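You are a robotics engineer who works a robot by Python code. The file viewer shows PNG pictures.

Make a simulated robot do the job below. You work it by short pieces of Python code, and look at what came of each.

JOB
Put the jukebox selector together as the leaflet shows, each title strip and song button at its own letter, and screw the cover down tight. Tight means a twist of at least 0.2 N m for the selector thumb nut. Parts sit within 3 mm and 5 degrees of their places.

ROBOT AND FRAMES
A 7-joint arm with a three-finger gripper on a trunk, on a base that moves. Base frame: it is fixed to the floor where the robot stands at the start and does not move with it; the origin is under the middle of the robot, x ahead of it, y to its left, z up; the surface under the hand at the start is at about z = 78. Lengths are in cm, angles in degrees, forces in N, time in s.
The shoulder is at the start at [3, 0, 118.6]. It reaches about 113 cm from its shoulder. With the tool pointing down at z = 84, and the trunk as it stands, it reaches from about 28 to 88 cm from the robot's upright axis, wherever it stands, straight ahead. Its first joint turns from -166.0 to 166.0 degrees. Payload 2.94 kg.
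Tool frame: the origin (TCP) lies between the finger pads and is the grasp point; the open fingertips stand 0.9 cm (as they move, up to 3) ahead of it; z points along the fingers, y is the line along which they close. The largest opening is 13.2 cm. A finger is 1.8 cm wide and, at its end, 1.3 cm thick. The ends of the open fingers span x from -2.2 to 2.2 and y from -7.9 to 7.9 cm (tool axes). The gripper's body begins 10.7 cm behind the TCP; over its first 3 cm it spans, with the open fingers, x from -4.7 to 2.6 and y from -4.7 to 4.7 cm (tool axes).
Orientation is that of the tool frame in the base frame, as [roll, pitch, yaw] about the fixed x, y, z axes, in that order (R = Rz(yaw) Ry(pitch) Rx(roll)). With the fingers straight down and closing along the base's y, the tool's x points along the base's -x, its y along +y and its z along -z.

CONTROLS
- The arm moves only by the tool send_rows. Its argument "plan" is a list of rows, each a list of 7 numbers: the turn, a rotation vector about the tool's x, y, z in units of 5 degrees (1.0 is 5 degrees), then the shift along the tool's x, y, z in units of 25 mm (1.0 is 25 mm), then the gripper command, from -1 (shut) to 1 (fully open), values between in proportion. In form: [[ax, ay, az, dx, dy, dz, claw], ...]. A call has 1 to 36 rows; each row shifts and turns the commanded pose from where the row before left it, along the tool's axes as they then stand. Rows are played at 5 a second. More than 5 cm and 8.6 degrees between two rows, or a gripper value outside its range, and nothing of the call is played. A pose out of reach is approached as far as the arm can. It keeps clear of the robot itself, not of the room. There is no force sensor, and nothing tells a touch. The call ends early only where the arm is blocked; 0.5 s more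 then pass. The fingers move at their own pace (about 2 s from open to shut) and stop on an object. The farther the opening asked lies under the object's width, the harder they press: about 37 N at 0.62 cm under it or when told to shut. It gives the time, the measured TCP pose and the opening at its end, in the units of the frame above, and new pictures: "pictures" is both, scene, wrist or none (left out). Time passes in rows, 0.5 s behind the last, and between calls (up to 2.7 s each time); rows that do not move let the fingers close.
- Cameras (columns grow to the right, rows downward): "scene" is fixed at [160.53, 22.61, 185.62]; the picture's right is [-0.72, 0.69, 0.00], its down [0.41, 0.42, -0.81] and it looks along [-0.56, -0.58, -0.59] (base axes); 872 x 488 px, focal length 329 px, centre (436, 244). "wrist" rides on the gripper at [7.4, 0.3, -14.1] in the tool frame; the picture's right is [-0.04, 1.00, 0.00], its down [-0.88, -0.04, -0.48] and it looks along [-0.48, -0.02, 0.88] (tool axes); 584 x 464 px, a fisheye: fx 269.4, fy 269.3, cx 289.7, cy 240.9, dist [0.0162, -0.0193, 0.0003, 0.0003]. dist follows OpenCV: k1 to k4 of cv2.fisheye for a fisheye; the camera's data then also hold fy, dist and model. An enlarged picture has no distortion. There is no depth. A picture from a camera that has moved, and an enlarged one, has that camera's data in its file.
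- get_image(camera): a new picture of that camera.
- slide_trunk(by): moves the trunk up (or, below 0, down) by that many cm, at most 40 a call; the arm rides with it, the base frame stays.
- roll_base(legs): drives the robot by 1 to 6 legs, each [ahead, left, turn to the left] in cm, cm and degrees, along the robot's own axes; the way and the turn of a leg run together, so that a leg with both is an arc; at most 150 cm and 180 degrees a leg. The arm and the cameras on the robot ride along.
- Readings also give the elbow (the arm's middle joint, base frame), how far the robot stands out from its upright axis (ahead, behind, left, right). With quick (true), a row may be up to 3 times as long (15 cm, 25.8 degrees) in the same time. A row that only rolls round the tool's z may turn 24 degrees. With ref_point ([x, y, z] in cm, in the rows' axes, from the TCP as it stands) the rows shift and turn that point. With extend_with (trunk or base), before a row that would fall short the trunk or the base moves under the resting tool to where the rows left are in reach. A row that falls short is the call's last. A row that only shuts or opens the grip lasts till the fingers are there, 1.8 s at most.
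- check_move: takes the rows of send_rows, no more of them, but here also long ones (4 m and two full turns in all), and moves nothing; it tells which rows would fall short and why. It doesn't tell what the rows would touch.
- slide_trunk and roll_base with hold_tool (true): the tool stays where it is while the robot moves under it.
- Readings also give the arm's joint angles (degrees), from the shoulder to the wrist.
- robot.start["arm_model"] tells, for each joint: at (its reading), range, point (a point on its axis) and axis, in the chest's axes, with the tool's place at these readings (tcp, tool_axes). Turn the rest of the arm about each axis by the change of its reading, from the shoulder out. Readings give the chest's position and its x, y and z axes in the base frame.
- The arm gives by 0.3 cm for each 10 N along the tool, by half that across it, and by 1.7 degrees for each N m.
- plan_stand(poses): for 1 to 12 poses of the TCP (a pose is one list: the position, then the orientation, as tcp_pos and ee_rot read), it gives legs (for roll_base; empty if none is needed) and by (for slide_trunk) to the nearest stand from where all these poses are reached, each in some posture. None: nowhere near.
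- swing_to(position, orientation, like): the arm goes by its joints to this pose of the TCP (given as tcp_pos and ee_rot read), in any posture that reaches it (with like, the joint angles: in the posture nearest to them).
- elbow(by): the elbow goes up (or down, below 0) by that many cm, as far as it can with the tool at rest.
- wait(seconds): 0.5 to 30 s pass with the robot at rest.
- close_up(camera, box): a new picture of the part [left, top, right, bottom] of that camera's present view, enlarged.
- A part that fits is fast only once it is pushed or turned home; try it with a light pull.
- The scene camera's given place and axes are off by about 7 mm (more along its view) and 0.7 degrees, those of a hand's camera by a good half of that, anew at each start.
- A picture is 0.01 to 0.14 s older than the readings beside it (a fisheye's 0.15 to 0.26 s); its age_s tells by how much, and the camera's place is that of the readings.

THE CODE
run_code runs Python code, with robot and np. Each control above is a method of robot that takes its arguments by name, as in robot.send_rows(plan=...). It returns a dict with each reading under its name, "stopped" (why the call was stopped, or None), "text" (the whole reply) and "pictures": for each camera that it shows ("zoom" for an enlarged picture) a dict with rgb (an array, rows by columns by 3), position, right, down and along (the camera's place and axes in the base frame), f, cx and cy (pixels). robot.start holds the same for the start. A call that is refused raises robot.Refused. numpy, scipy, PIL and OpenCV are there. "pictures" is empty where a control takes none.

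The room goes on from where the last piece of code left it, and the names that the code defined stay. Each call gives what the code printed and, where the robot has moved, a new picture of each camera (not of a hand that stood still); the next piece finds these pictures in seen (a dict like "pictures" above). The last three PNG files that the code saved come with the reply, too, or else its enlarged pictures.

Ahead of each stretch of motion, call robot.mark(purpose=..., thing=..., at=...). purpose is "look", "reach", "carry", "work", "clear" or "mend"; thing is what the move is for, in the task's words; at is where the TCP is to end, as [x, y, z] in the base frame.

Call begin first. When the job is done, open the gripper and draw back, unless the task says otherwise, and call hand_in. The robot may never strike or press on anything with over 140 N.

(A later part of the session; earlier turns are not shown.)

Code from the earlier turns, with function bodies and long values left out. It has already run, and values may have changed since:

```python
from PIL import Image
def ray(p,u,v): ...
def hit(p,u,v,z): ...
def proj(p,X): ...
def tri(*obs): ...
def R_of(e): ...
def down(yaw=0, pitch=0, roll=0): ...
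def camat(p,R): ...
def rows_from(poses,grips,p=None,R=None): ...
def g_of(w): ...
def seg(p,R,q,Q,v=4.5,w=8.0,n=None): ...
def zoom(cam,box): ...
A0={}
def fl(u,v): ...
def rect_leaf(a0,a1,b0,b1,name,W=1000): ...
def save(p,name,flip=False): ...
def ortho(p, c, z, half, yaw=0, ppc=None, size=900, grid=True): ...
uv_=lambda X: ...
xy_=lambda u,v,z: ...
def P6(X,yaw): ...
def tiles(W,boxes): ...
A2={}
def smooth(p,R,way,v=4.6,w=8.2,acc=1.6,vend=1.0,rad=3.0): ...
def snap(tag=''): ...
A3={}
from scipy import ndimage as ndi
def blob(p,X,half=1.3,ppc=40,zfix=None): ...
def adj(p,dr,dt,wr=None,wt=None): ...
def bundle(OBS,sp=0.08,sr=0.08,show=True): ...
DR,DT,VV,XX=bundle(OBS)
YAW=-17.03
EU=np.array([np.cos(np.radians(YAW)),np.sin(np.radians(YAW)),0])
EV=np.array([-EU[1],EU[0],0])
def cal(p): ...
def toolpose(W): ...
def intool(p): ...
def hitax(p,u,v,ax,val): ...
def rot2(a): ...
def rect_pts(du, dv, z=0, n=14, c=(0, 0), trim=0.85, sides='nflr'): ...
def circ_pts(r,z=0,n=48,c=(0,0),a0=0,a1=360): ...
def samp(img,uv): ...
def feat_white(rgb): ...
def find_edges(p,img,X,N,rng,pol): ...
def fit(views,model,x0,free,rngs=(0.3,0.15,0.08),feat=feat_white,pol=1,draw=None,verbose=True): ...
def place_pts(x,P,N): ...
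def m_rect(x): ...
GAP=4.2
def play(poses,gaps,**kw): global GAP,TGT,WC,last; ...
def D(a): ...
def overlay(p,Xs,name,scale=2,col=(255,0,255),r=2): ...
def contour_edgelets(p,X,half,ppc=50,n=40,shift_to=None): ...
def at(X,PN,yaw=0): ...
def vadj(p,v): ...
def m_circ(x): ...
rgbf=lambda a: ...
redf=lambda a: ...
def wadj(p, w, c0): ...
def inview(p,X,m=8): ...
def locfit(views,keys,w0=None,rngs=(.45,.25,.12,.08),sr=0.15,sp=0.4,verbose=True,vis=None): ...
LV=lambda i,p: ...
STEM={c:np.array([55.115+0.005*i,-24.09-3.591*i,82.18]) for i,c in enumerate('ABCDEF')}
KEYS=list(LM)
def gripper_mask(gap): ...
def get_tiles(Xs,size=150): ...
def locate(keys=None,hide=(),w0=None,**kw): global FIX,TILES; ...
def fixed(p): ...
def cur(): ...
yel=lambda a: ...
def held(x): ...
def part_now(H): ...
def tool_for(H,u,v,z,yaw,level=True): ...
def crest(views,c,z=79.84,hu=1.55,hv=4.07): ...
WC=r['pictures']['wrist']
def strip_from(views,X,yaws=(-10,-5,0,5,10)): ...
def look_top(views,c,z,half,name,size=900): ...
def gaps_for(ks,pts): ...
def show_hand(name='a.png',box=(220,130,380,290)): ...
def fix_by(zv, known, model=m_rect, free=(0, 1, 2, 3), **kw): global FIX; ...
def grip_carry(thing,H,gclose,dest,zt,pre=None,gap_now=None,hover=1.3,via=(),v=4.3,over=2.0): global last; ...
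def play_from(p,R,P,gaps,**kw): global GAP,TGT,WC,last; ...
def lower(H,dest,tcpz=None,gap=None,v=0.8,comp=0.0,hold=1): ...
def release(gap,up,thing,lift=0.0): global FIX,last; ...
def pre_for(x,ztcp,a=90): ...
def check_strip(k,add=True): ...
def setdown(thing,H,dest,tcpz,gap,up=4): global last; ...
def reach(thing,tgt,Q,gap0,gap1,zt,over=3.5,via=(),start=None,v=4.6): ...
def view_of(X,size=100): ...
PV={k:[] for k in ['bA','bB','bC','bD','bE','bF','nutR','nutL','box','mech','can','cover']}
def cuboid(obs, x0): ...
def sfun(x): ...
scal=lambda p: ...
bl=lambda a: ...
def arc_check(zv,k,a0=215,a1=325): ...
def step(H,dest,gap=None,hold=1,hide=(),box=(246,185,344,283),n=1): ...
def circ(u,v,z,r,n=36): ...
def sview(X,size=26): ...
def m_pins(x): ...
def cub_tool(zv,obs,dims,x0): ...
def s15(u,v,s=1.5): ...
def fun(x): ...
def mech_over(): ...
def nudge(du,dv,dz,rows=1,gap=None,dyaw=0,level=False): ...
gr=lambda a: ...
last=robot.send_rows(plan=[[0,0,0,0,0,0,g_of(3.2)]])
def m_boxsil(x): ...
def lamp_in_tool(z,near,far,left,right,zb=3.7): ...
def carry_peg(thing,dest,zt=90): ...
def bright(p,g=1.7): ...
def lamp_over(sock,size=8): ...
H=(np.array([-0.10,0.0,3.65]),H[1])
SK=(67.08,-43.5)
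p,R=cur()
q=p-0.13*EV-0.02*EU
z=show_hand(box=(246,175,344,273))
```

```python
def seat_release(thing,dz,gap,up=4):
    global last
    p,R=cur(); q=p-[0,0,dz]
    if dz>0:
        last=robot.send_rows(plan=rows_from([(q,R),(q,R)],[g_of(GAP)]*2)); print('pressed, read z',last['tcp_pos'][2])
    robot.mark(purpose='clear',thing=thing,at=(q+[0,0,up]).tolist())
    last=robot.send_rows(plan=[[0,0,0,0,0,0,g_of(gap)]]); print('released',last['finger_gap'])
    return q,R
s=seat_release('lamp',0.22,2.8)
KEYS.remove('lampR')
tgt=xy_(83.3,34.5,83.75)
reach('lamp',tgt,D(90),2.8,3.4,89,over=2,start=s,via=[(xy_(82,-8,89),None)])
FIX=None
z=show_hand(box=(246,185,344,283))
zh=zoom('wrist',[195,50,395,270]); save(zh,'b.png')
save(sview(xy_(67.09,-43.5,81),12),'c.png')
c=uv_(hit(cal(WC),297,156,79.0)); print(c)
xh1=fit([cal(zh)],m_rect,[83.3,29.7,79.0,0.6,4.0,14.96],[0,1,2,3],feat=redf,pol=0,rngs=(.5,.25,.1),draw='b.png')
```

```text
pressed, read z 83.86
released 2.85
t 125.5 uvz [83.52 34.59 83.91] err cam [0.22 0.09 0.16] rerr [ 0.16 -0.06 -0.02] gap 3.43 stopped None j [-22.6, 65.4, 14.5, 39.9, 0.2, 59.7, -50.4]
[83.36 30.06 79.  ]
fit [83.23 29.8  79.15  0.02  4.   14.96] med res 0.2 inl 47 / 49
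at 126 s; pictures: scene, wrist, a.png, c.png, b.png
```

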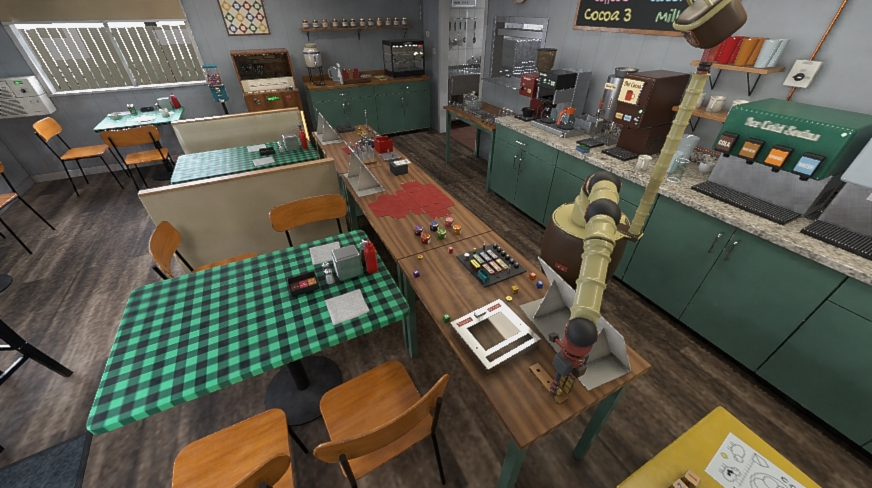

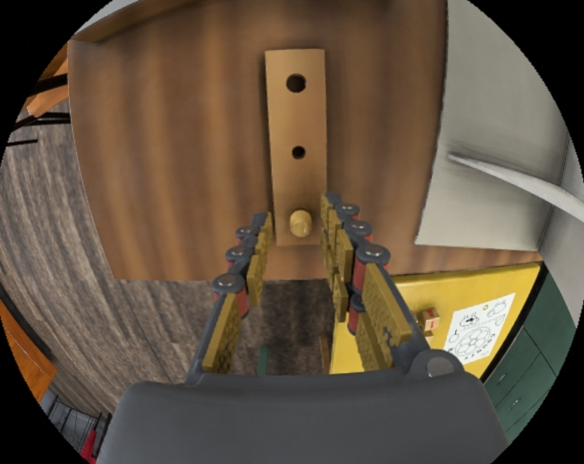

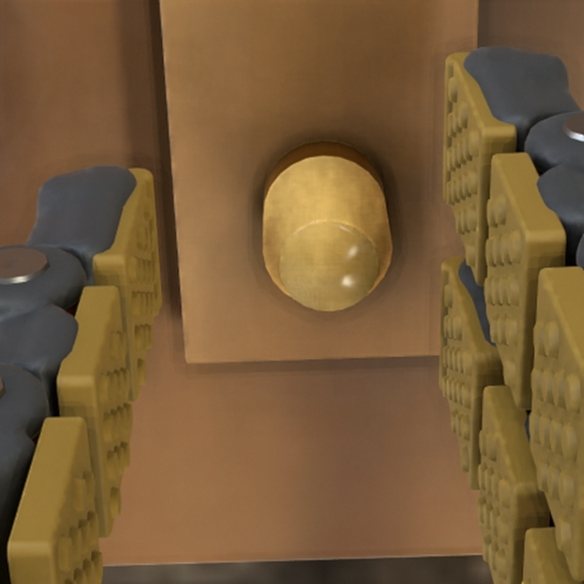

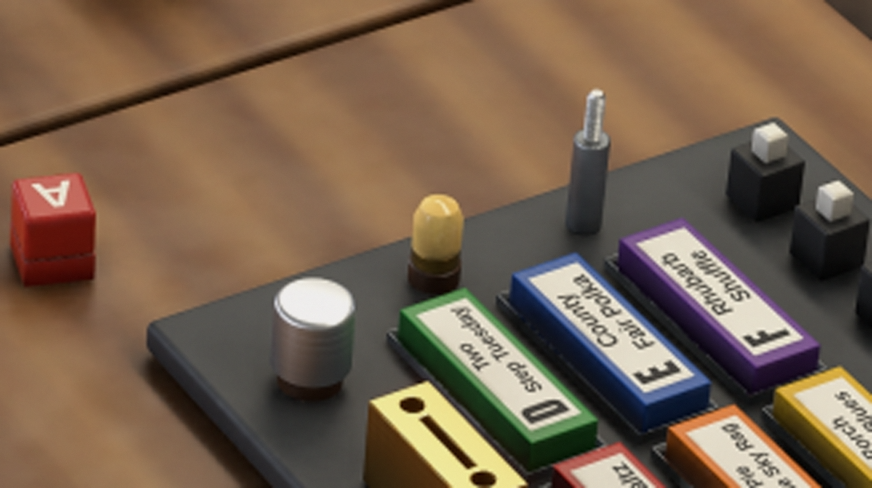

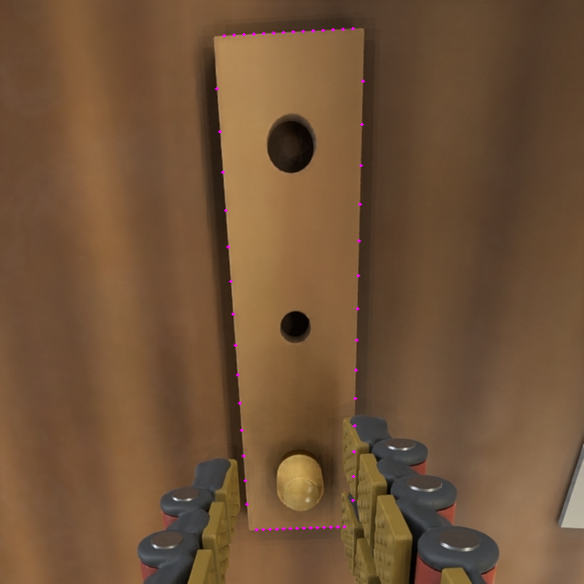

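```python
cz=cal(z); bn=uv_(hit(cz,324,141,79.15)); print(bn)
q=xy_(bn[0]+0.03,bn[1]+0.75-0.05,79.15+3.68)
p,R=cur()
play([((p+q)/2,D(90)),(q,D(90)),(q,D(90)),(q,D(90))],[3.4,3.4,3.4,1.0])
z=show_hand('c.png',box=(246,185,344,283))
assert 1.45<last['finger_gap']<1.75
SK=(67.07,-22.56)
carry_peg('lamp',(*SK,80.1,0),zt=90)
locate(hide=['lampL'])
z=show_hand(box=(246,175,344,273)); print(part_now(H)-[*SK,80.1,0])
xs_=fit([fixed(z)],lambda x:place_pts([x[0],x[1],x[2],0],*circ_pts(x[3],a0=215,a1=325,n=24)),[*SK,80.1,.445],[0,1],feat=redf,pol=-1,rngs=(.12,.07))
s2=lamp_over(SK)
```

```text
[83.2  34.04 79.15]
t 127.8 uvz [83.25 34.71 82.6 ] err cam [ 0.02 -0.03 -0.23] read [ 0.09 -0.26 -0.17] rerr [-0.    0.17  0.04] [-0.1   0.03  0.03] gap 1.58 stopped None j [-22.8, 66.5, 14.5, 39.4, 0.1, 59.4, -50.2]
t 133.2 uvz [ 66.91 -22.66  86.16] err cam [-0.16 -0.    0.21] read [-0.13 -0.23  0.12] rerr [-0.12  0.04  0.11] [-0.12 -0.07  0.03] gap 1.58 stopped None j [23.2, 13.3, 43.7, 100.1, -0.2, 22.7, -95.9]
loc rot [-0.01  0.01 -0.15] shift uvz [ 0.04 -0.37 -0.11] {'sA': '22/23', 'sB': '23/24', 'sC': '19/19', 'sD': '20/21', 'sE': '22/22', 'lC': '40/40', 'lB': '40/40', 'lF': '28/28', 'lA': '40/40', 'lE': '26/26', 'lD': '26/26'}
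 true uvz [ 66.97 -23.03  86.05] vs target [-0.1  -0.37  0.1 ] tilt/yaw [-0.13  0.   -0.05]
[-0.1  -0.38  2.3  -0.05]
fit [ 67.06 -22.61  80.1    0.45] med res 0.11 inl 24 / 24
at 133 s; pictures: scene, wrist, c.png, b.png, a.png
```

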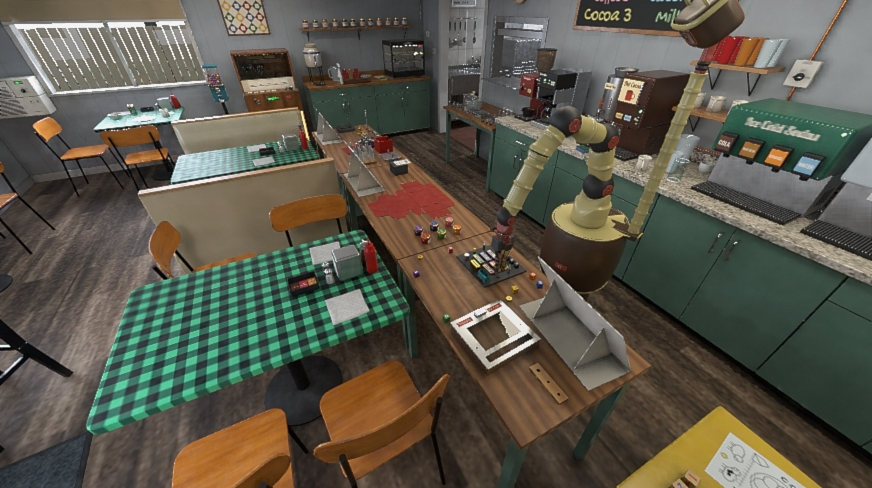

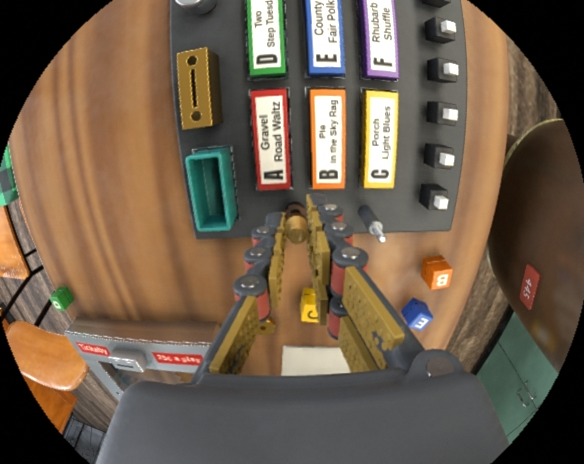

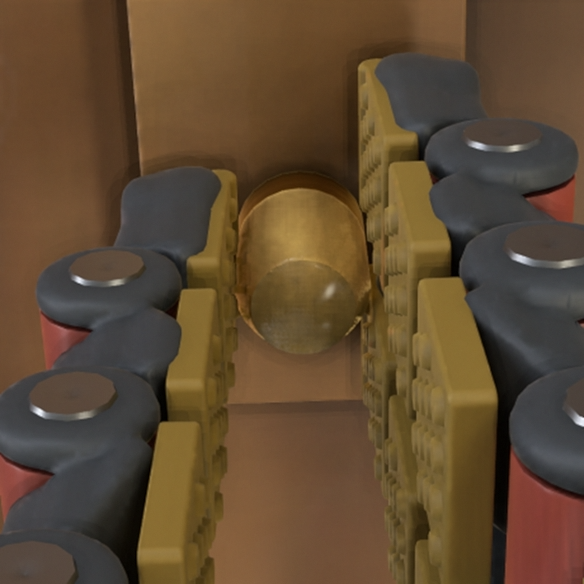

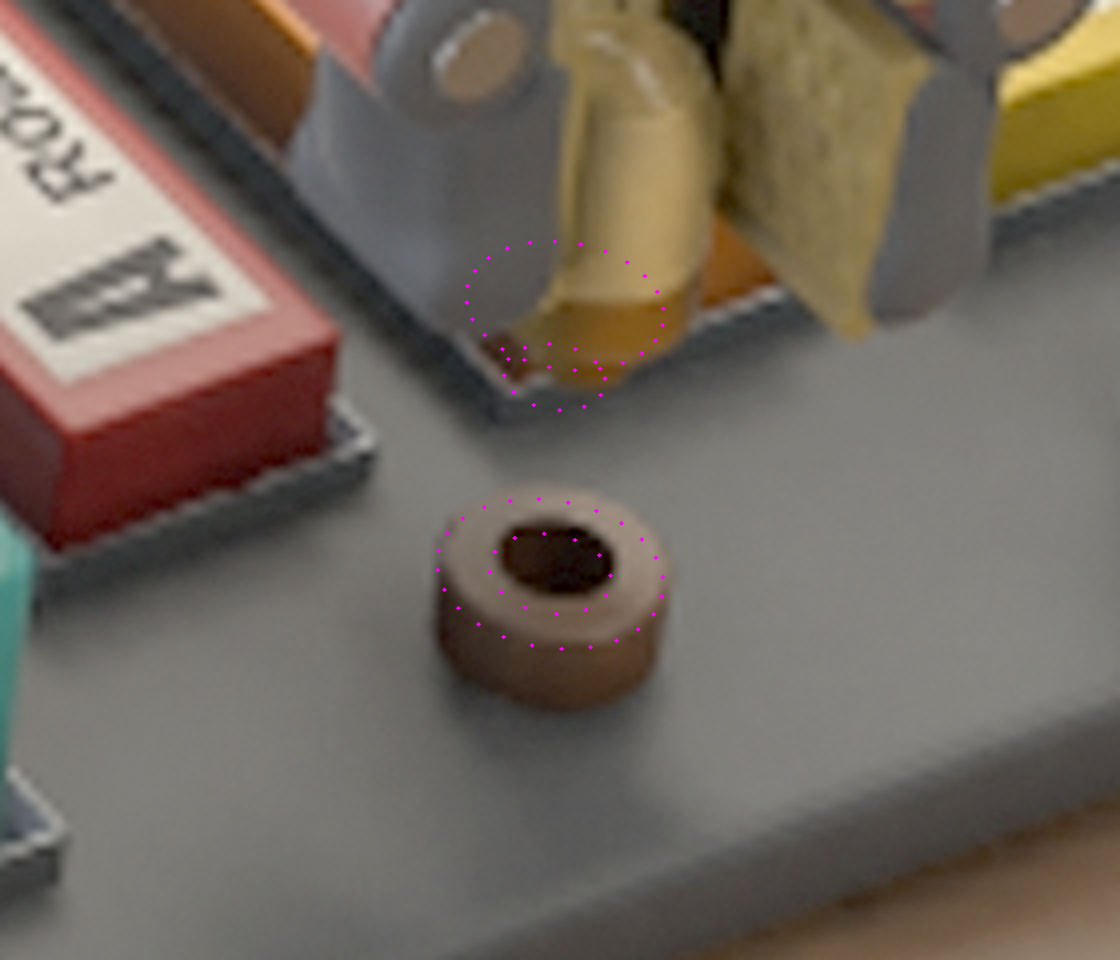

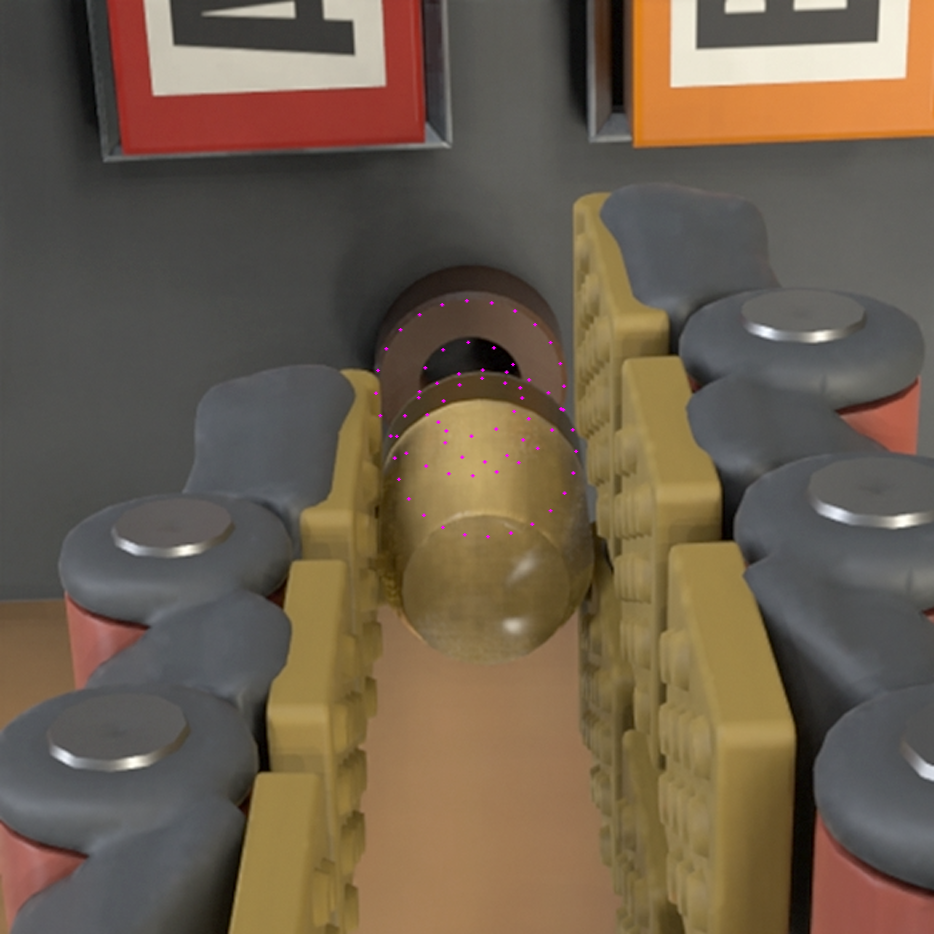

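```python
H=(np.array([-0.16,0.0,3.65]),H[1]); SK=(67.06,-22.6)
PV['bB'].append(view_of(xy_(52.2,-15.3,80.8)));PV['bE'].append(view_of(xy_(53.2,-9,80.8)));PV['bC'].append(view_of(xy_(65.5,-12.5,80.8)))
lower(H,(*SK,80.95,0),comp=0.1)
locate(hide=['lampL'])
z=show_hand(box=(246,175,344,273)); print(part_now(H)-[*SK,80.1,0])
s2=lamp_over(SK)
```

```text
t 134.2 uvz [ 67.   -22.44  84.41] err cam [-0.06  0.32 -0.09] read [0.07 0.14 0.12] rerr [-0.09 -0.03  0.08] [-0.12 -0.07  0.03] gap 1.58 stopped None j [22.9, 15.0, 44.4, 99.0, -0.1, 21.2, -95.7]
loc rot [-0.05  0.03 -0.12] shift uvz [-0.02 -0.22  0.15] {'sA': '22/23', 'sB': '20/22', 'sC': '18/18', 'sD': '18/18', 'sE': '21/21', 'lC': '40/40', 'lB': '40/40', 'lF': '24/25', 'lA': '40/40', 'lE': '23/23', 'lD': '23/23'}
 true uvz [ 66.99 -22.67  84.55] vs target [-0.07  0.09  0.05] tilt/yaw [-0.14 -0.04 -0.04]
[-0.06  0.08  0.8  -0.04]
at 134 s; pictures: scene, wrist, b.png, a.png
```

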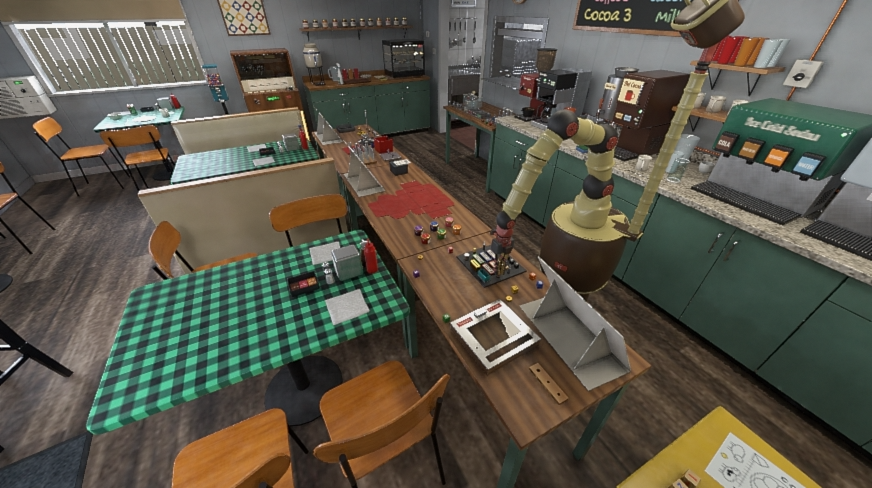

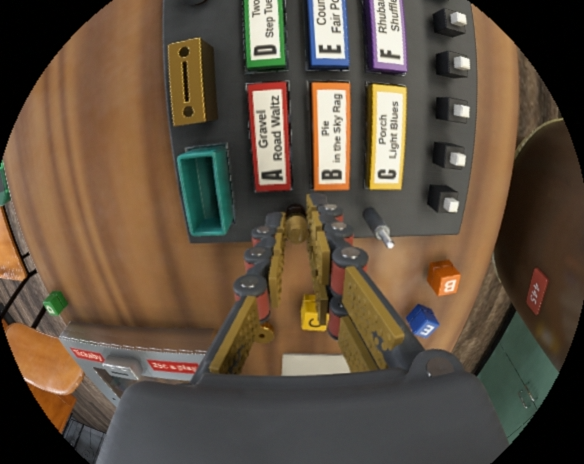

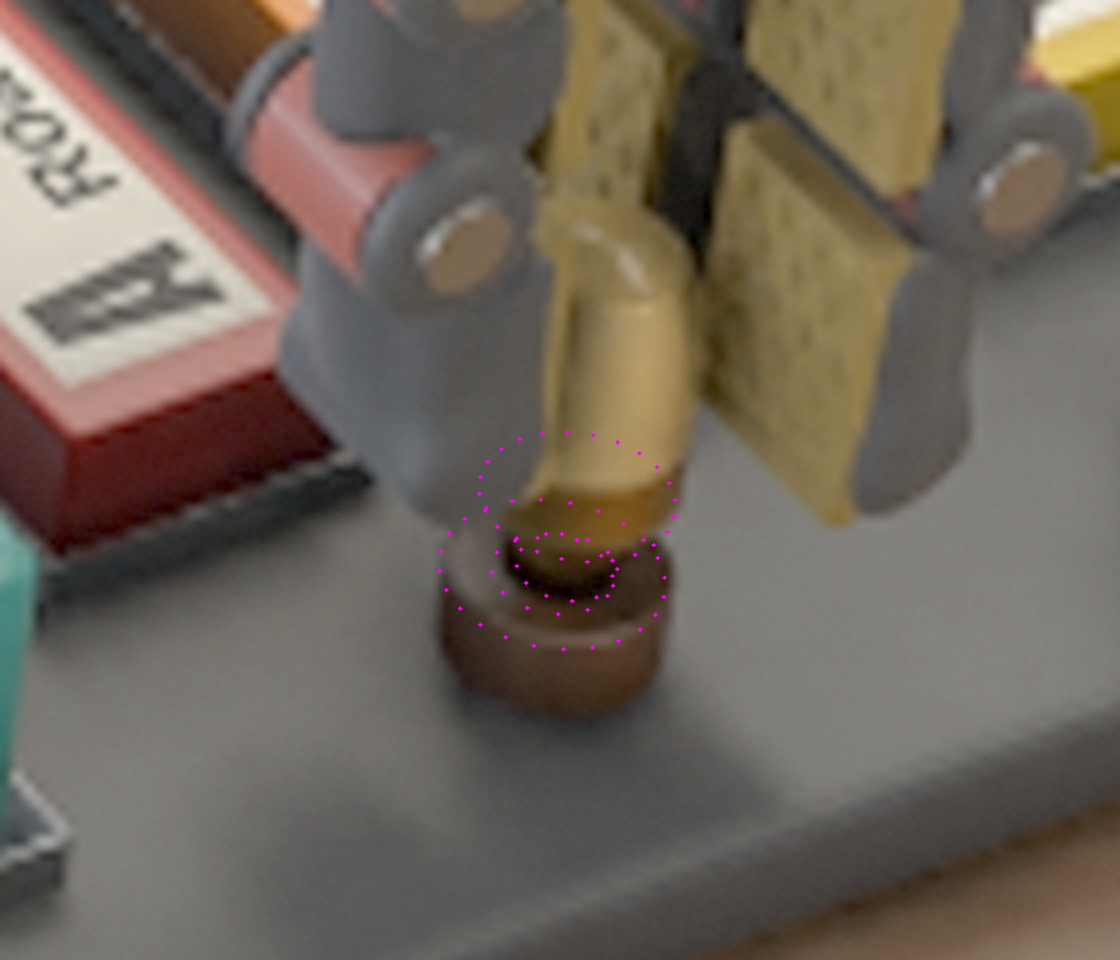

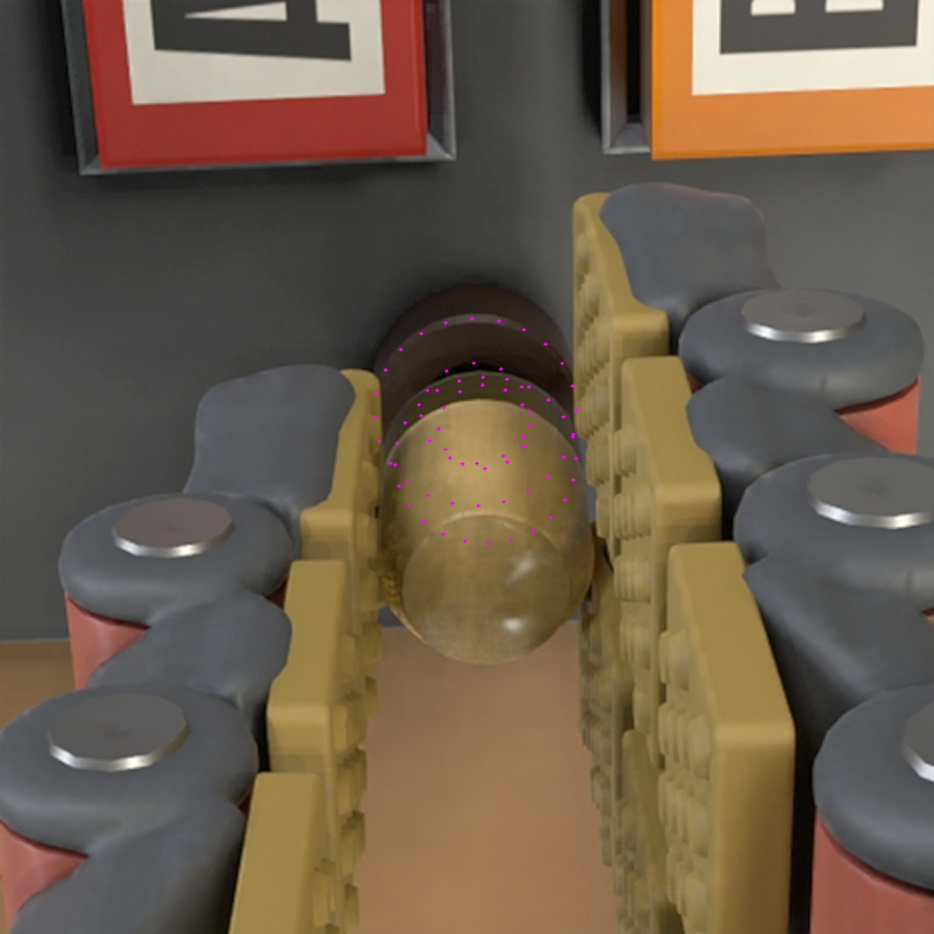

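```python
p,R=cur(); q=p-0.09*EV+0.07*EU
play([(q,R),(q+[0,0,-.4],R),(q+[0,0,-.75],R),(q+[0,0,-.75],R)],GAP)
locate(hide=['lampL'])
z=show_hand(box=(246,175,344,273)); print(part_now(H)-[*SK,80.1,0])
s2=lamp_over(SK)
```

```text
t 135.2 uvz [ 67.02 -22.41  83.64] err cam [-0.04  0.35 -0.16] read [ 0.11  0.01 -0.  ] rerr [0.09 0.18 0.17] [0.05 0.03 0.07] gap 1.58 stopped None j [23.1, 16.1, 44.7, 98.3, 0.0, 20.8, -96.0]
loc rot [-0.02 -0.02 -0.15] shift uvz [ 0.05 -0.33  0.04] {'sA': '21/22', 'sB': '20/22', 'sC': '19/19', 'sD': '18/18', 'sE': '24/24', 'lC': '40/40', 'lB': '40/40', 'lF': '22/24', 'lA': '40/40', 'lE': '22/22', 'lD': '22/22'}
 true uvz [ 67.1  -22.74  83.68] vs target [ 0.04  0.02 -0.12] tilt/yaw [0.02 0.17 0.02]
[ 0.04  0.01 -0.07 -0.01]
at 135 s; pictures: scene, wrist, b.png, a.png
```

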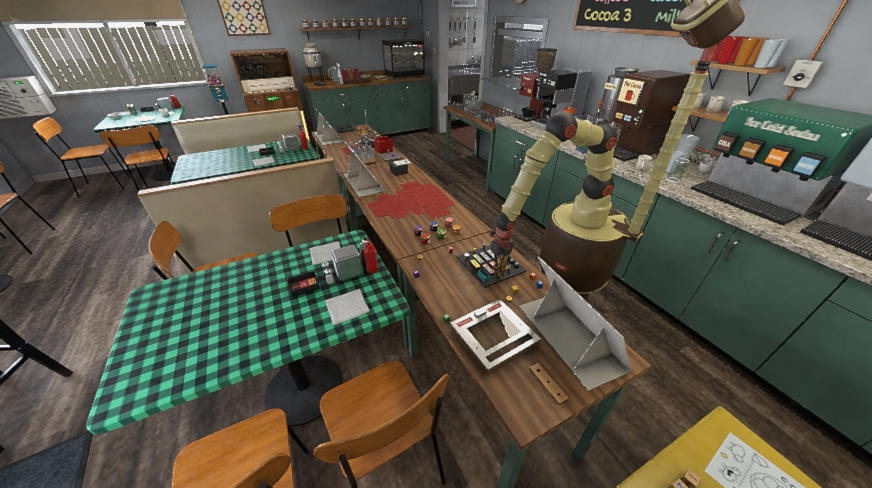

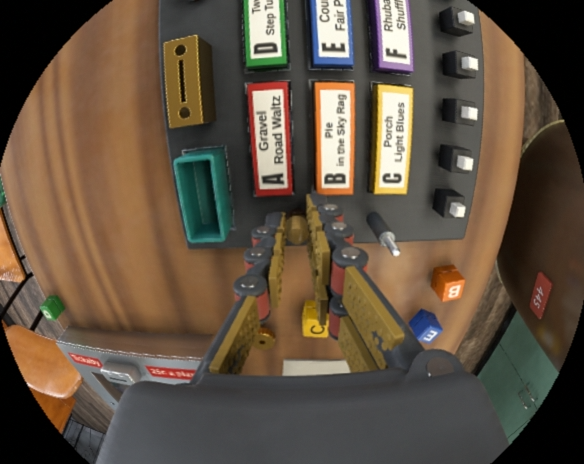

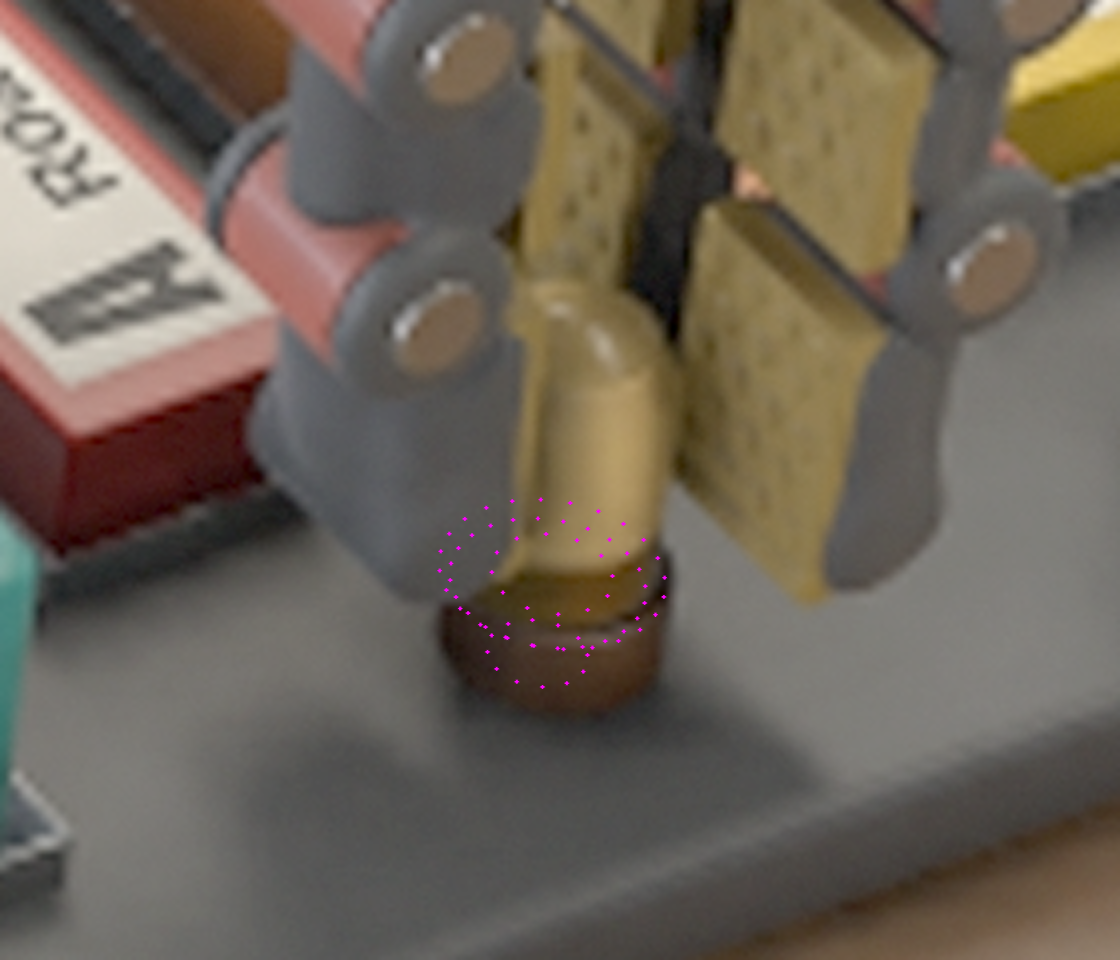

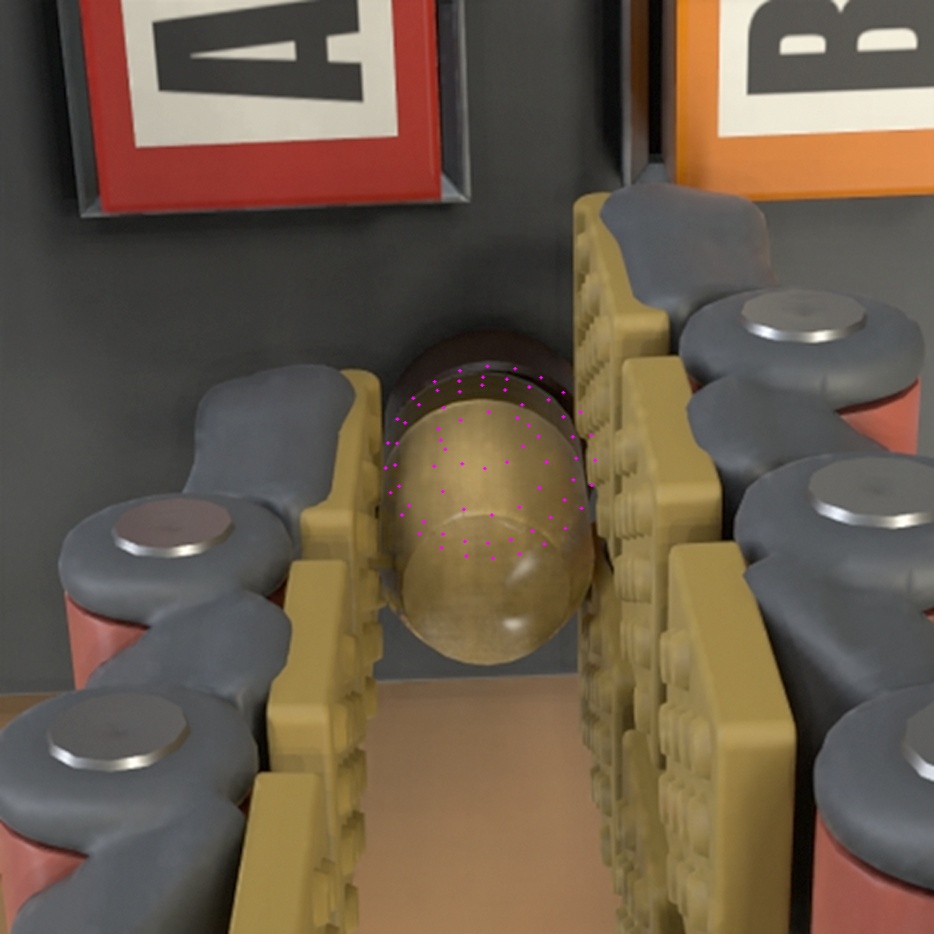

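```python
PV['bB']+= [LV(0,A0['left']),LV(2,A2['left'])]; PV['bE']+=[LV(2,A2['left'])]; PV['bC']+=[LV(0,A0['left']),LV(2,A2['left'])]
PV['bF']+=[LV(3,A3['far'])]
g0={'A':(75.9,-52),'B':(52.2,-15.3),'C':(65.5,-12.5),'D':(100.7,-11.8),'E':(53.2,-9),'F':(100.75,-42.45)}
rows=[]
for k in 'ABCDEF':
    ims=[ortho(p,xy_(*g0[k],0),80.8,3,YAW,size=300)[0] for p in PV['b'+k][:4]]
    while len(ims)<4: ims.append(np.zeros((300,300,3),np.uint8))
    rows.append(np.hstack(ims))
Image.fromarray(np.vstack(rows[:3])).save('a.png');Image.fromarray(np.vstack(rows[3:])).save('b.png')
```

```text
at 135 s; pictures: a.png, b.png
```

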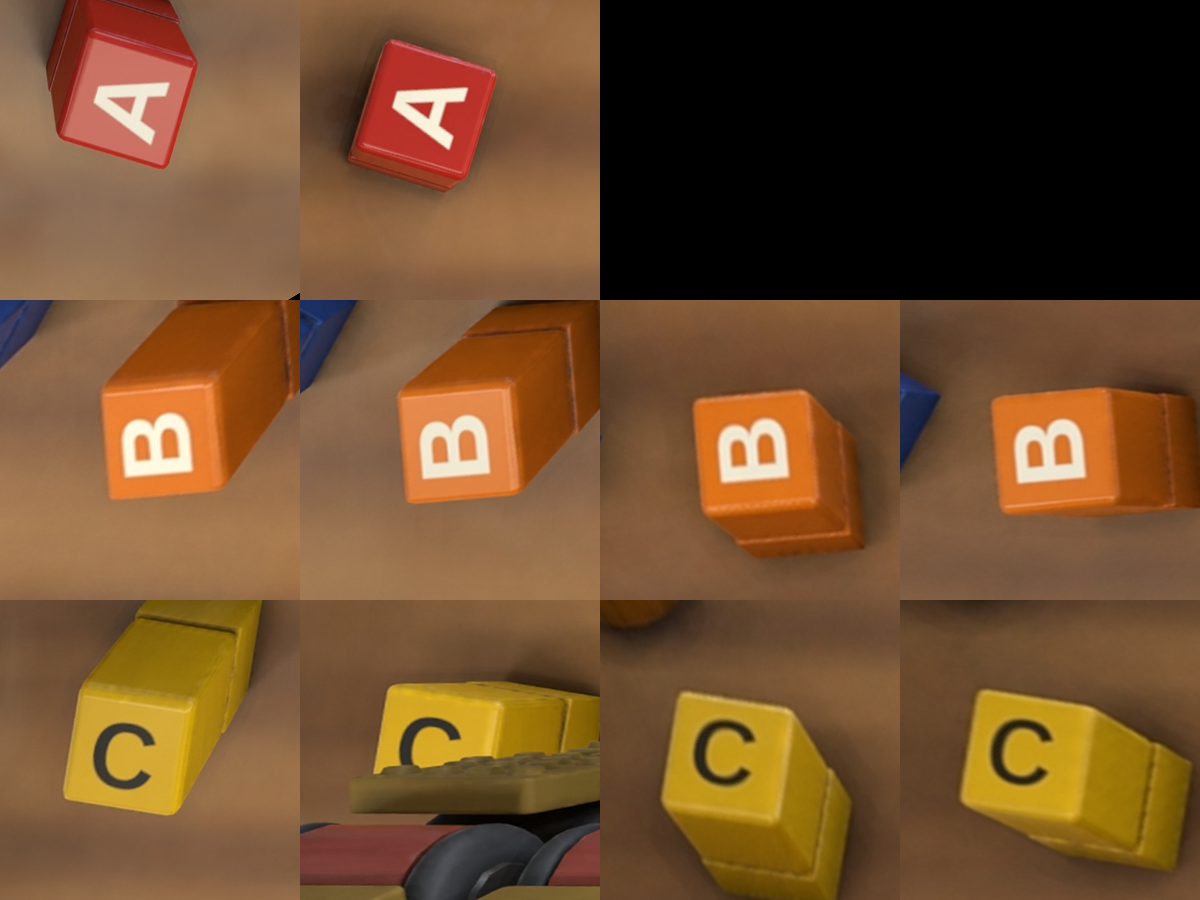

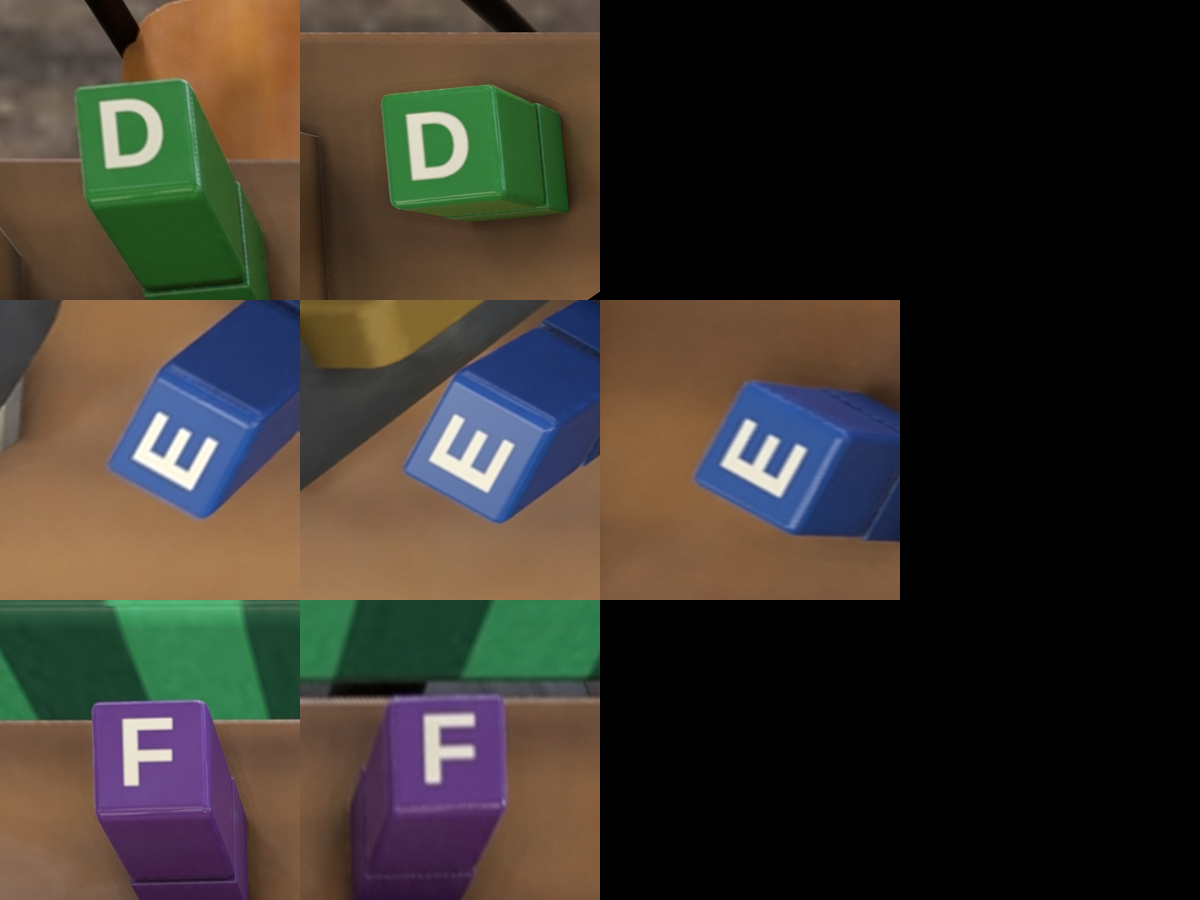

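```python
BT={'A':[76.6,-51.5,80.8,73],'B':[52.2,-15.4,80.8,94],'C':[65.45,-12.0,80.8,-8],'D':[100.8,-11.5,80.8,5],'E':[53.1,-9.25,80.8,62.5],'F':[100.6,-42.45,80.8,1.5]}
s=seat_release('lamp',0.12,2.8)
KEYS.remove('lampL')
x=BT['C']; tgt=xy_(x[0],x[1],83.0)
reach('song button C',tgt,D(90+x[3]),2.8,3.9,87.3,start=s)
locate()
z=show_hand(box=(246,180,344,278))
save(sview(xy_(66,-18,81),16),'b.png')
```

```text
pressed, read z 83.76
released 2.72
t 139.1 uvz [ 65.43 -11.42  83.17] err cam [-0.02  0.58  0.17] rerr [-0.   -0.22  0.12] gap 3.88 stopped None j [9.3, 15.1, 45.9, 100.1, 0.3, 18.4, -74.6]
loc rot [-0.07 -0.08 -0.24] shift uvz [ 0.06 -0.24 -0.08] {'sA': '22/23', 'lC': '12/12', 'lB': '14/14', 'lA': '18/18'}
 true uvz [ 65.55 -11.68  83.09] vs target [0.1  0.32 0.09] tilt/yaw [ 0.02 -0.31 -0.12]
at 139 s; pictures: scene, wrist, a.png, b.png
```

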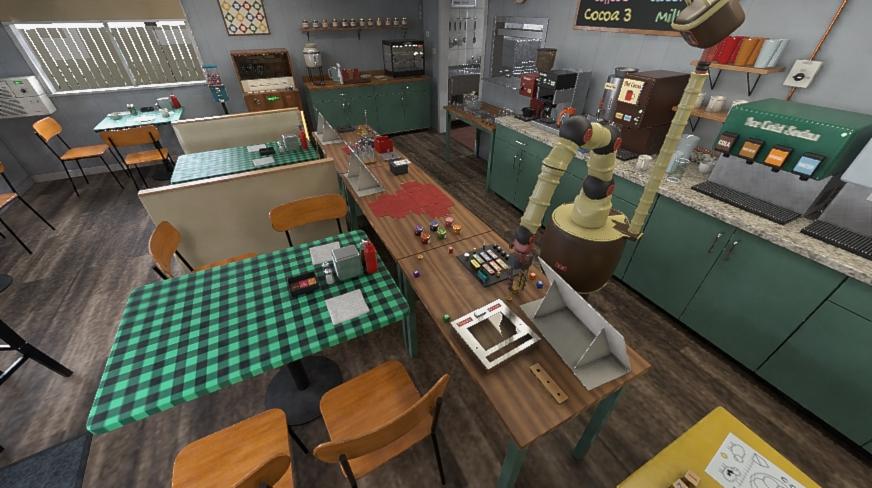

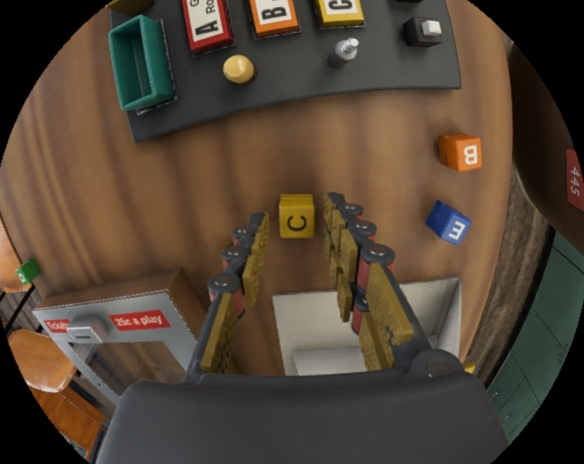

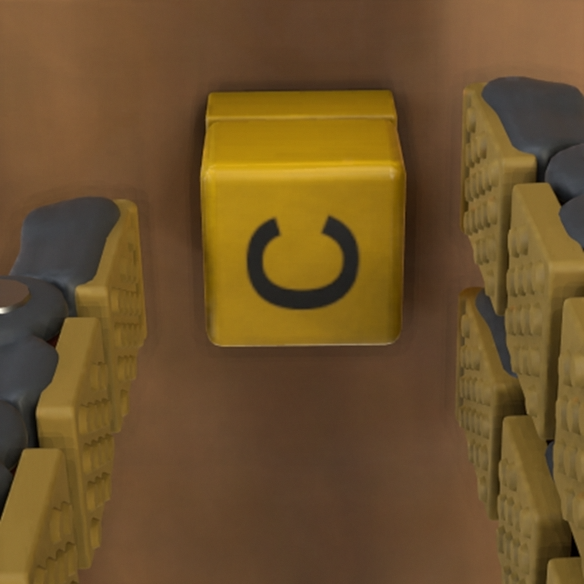

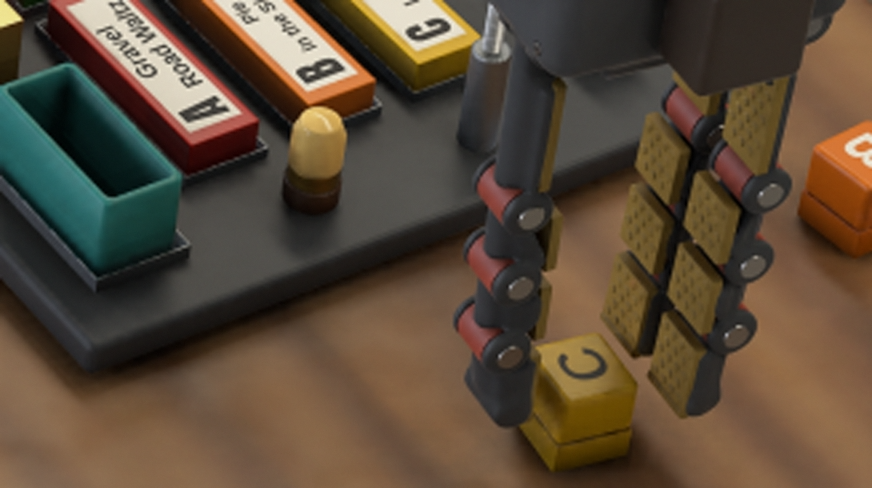

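```python
def m_btn_for(camyaw):
    # camyaw: direction (deg, in the button's frame) in which the wrist camera looks
    def m(x):
        W,Hh=x[4],x[5]
        P=[];N=[]
        for t in np.linspace(-.7,.7,12)*W/2:
            P+=[(W/2-.01,t,-.09),(t*.8,W/2,-.12),(t*.8,-W/2,-.12),(-W/2,t,-Hh+.02)]; N+=[(1,0,0),(0,1,0),(0,-1,0),(-1,0,0)]
        M=rot2(camyaw)
        return place_pts(x,np.array(P)@M.T,np.array(N,float)@M.T)
    return m
fz=fixed(z)
c=uv_(hit(fz,304,257,80.8))
x=fit([fz],m_btn_for(90),[*c,-8,2.3,2.65],[0,1,3,4,5],feat=rgbf,pol=0,rngs=(.2,.1,.06),draw='b.png')
dark=lambda a:255-a[...,0].astype(np.float32)
obs=[]
for p in [fz,PV['bC'][2],PV['bC'][3]]:
    im,f=ortho(p,xy_(x[0],x[1],0),80.8,0.95,YAW,60); g=im[...,0].astype(float); m=g<0.55*np.median(g); ci,cj=ndi.center_of_mass(m); X=f(cj,ci); print(uv_(X)); obs.append((p,*proj(p,X)))
X,r=tri(*obs); print('letter',uv_(X),r)
print(held(x)[0])
```

```text
fit [ 65.51 -12.09  80.8   -9.45   2.38   2.7 ] med res 0.14 inl 47 / 47
[ 65.54 -11.96  80.8 ]
[ 65.47 -11.87  80.8 ]
[ 65.49 -11.82  80.8 ]
letter [ 65.5  -11.87  80.78] [0.08 0.02 0.06]
[ 0.42 -0.01  2.29]
at 139 s; pictures: b.png
```

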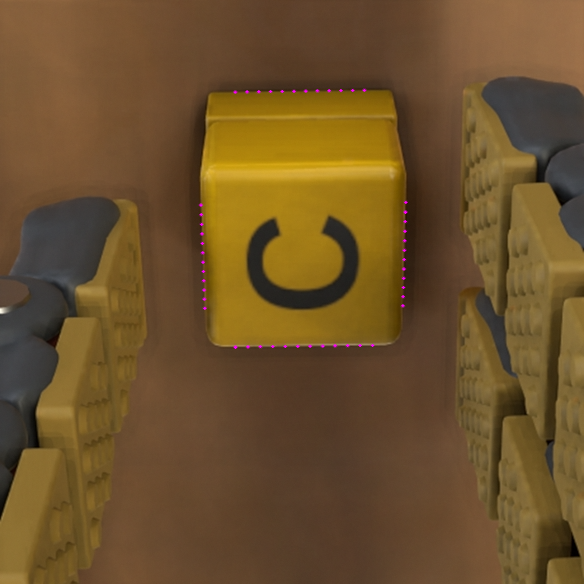

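```python
BW,BH=2.38,2.7
x[1]+=0.04
pre,H=pre_for(x,82.5)
def bdest(k,zb): return (STEM[k][0],STEM[k][1],zb+BH,0)
PV['bB'].append(view_of(xy_(52.2,-15.4,80.8)));PV['bE'].append(view_of(xy_(53.1,-9.25,80.8)))
STUDL=[view_of(XX['studL']-[0,0,1])]
p,R,P=grip_carry('song button C',H,1.85,bdest('C',81.4),90.2,pre=pre,hover=1.9,over=1.5)
play_from(p,R,P+[P[-1]],1.85)
locate(hide=['sC'])
z=show_hand(box=(246,170,344,268))
def fit_btn(z,cam,x0=None):
    x=fit([fixed(z)],m_btn_for(cam),[*(part_now(H) if x0 is None else x0),BW,BH],[0,1,2,3],feat=rgbf,pol=0,rngs=(.2,.1,.06),draw='c.png'); print('in tool',held(x)[0]); return x
x=fit_btn(z,90)
def btn_over(k,size=9):
    S=STEM[k]; sv=sview(xy_(S[0],S[1],83),size); p,R=cur(); Rr=R*H[1]
    C=[p+R.apply(H[0])+Rr.apply([a*BW/2,b*BW/2,-c*BH]) for a in(1,-1) for b in(1,-1) for c in(0,1)]
    K=[xy_(STEM[j][0]+a*.41,STEM[j][1]+b*.41,82.18) for a in(1,-1) for b in(1,-1) for j in 'ABCDEF']
    c=proj(sv,xy_(S[0],S[1],83)); x0,y0=int(c[0]-170),int(c[1]-140)
    s2=bright(sv,1.4); s2['rgb']=s2['rgb'][y0:y0+280,x0:x0+340]; s2['cx']-=x0; s2['cy']-=y0
    overlay(s2,np.vstack([C,K]),'b.png',3.5,r=2)
    overlay(bright(fixed(z),1.2),np.vstack([C,K]),'a.png',1.6,r=1.5)
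    return s2
H=held(x); s2=btn_over('C')
```

```text
gap after closing 2.41
t 144.2 uvz [ 55.21 -31.3   87.57] err cam [ 0.09 -0.03 -0.13] rerr [ 0.25 -0.02  0.35] gap 2.41 stopped None j [38.8, 2.9, 47.3, 113.1, 1.0, 16.7, -112.9]
loc rot [-0.03 -0.06 -0.06] shift uvz [ 0.   -0.09  0.07] {'sA': '19/19', 'sB': '24/24', 'sD': '24/24', 'sE': '24/24', 'sF': '24/24', 'lC': '19/19', 'lB': '40/40', 'lF': '40/40', 'lA': '40/40', 'lE': '40/40', 'lD': '40/40'}
 true uvz [ 55.24 -31.4   87.64] vs target [ 0.12 -0.13 -0.06] tilt/yaw [ 0.24 -0.01  0.29]
fit [ 55.31 -31.3   85.87   0.13   2.38   2.7 ] med res 0.41 inl 33 / 45
in tool [-0.1  -0.06  1.77]
at 144 s; pictures: scene, wrist, c.png, b.png, a.png
```

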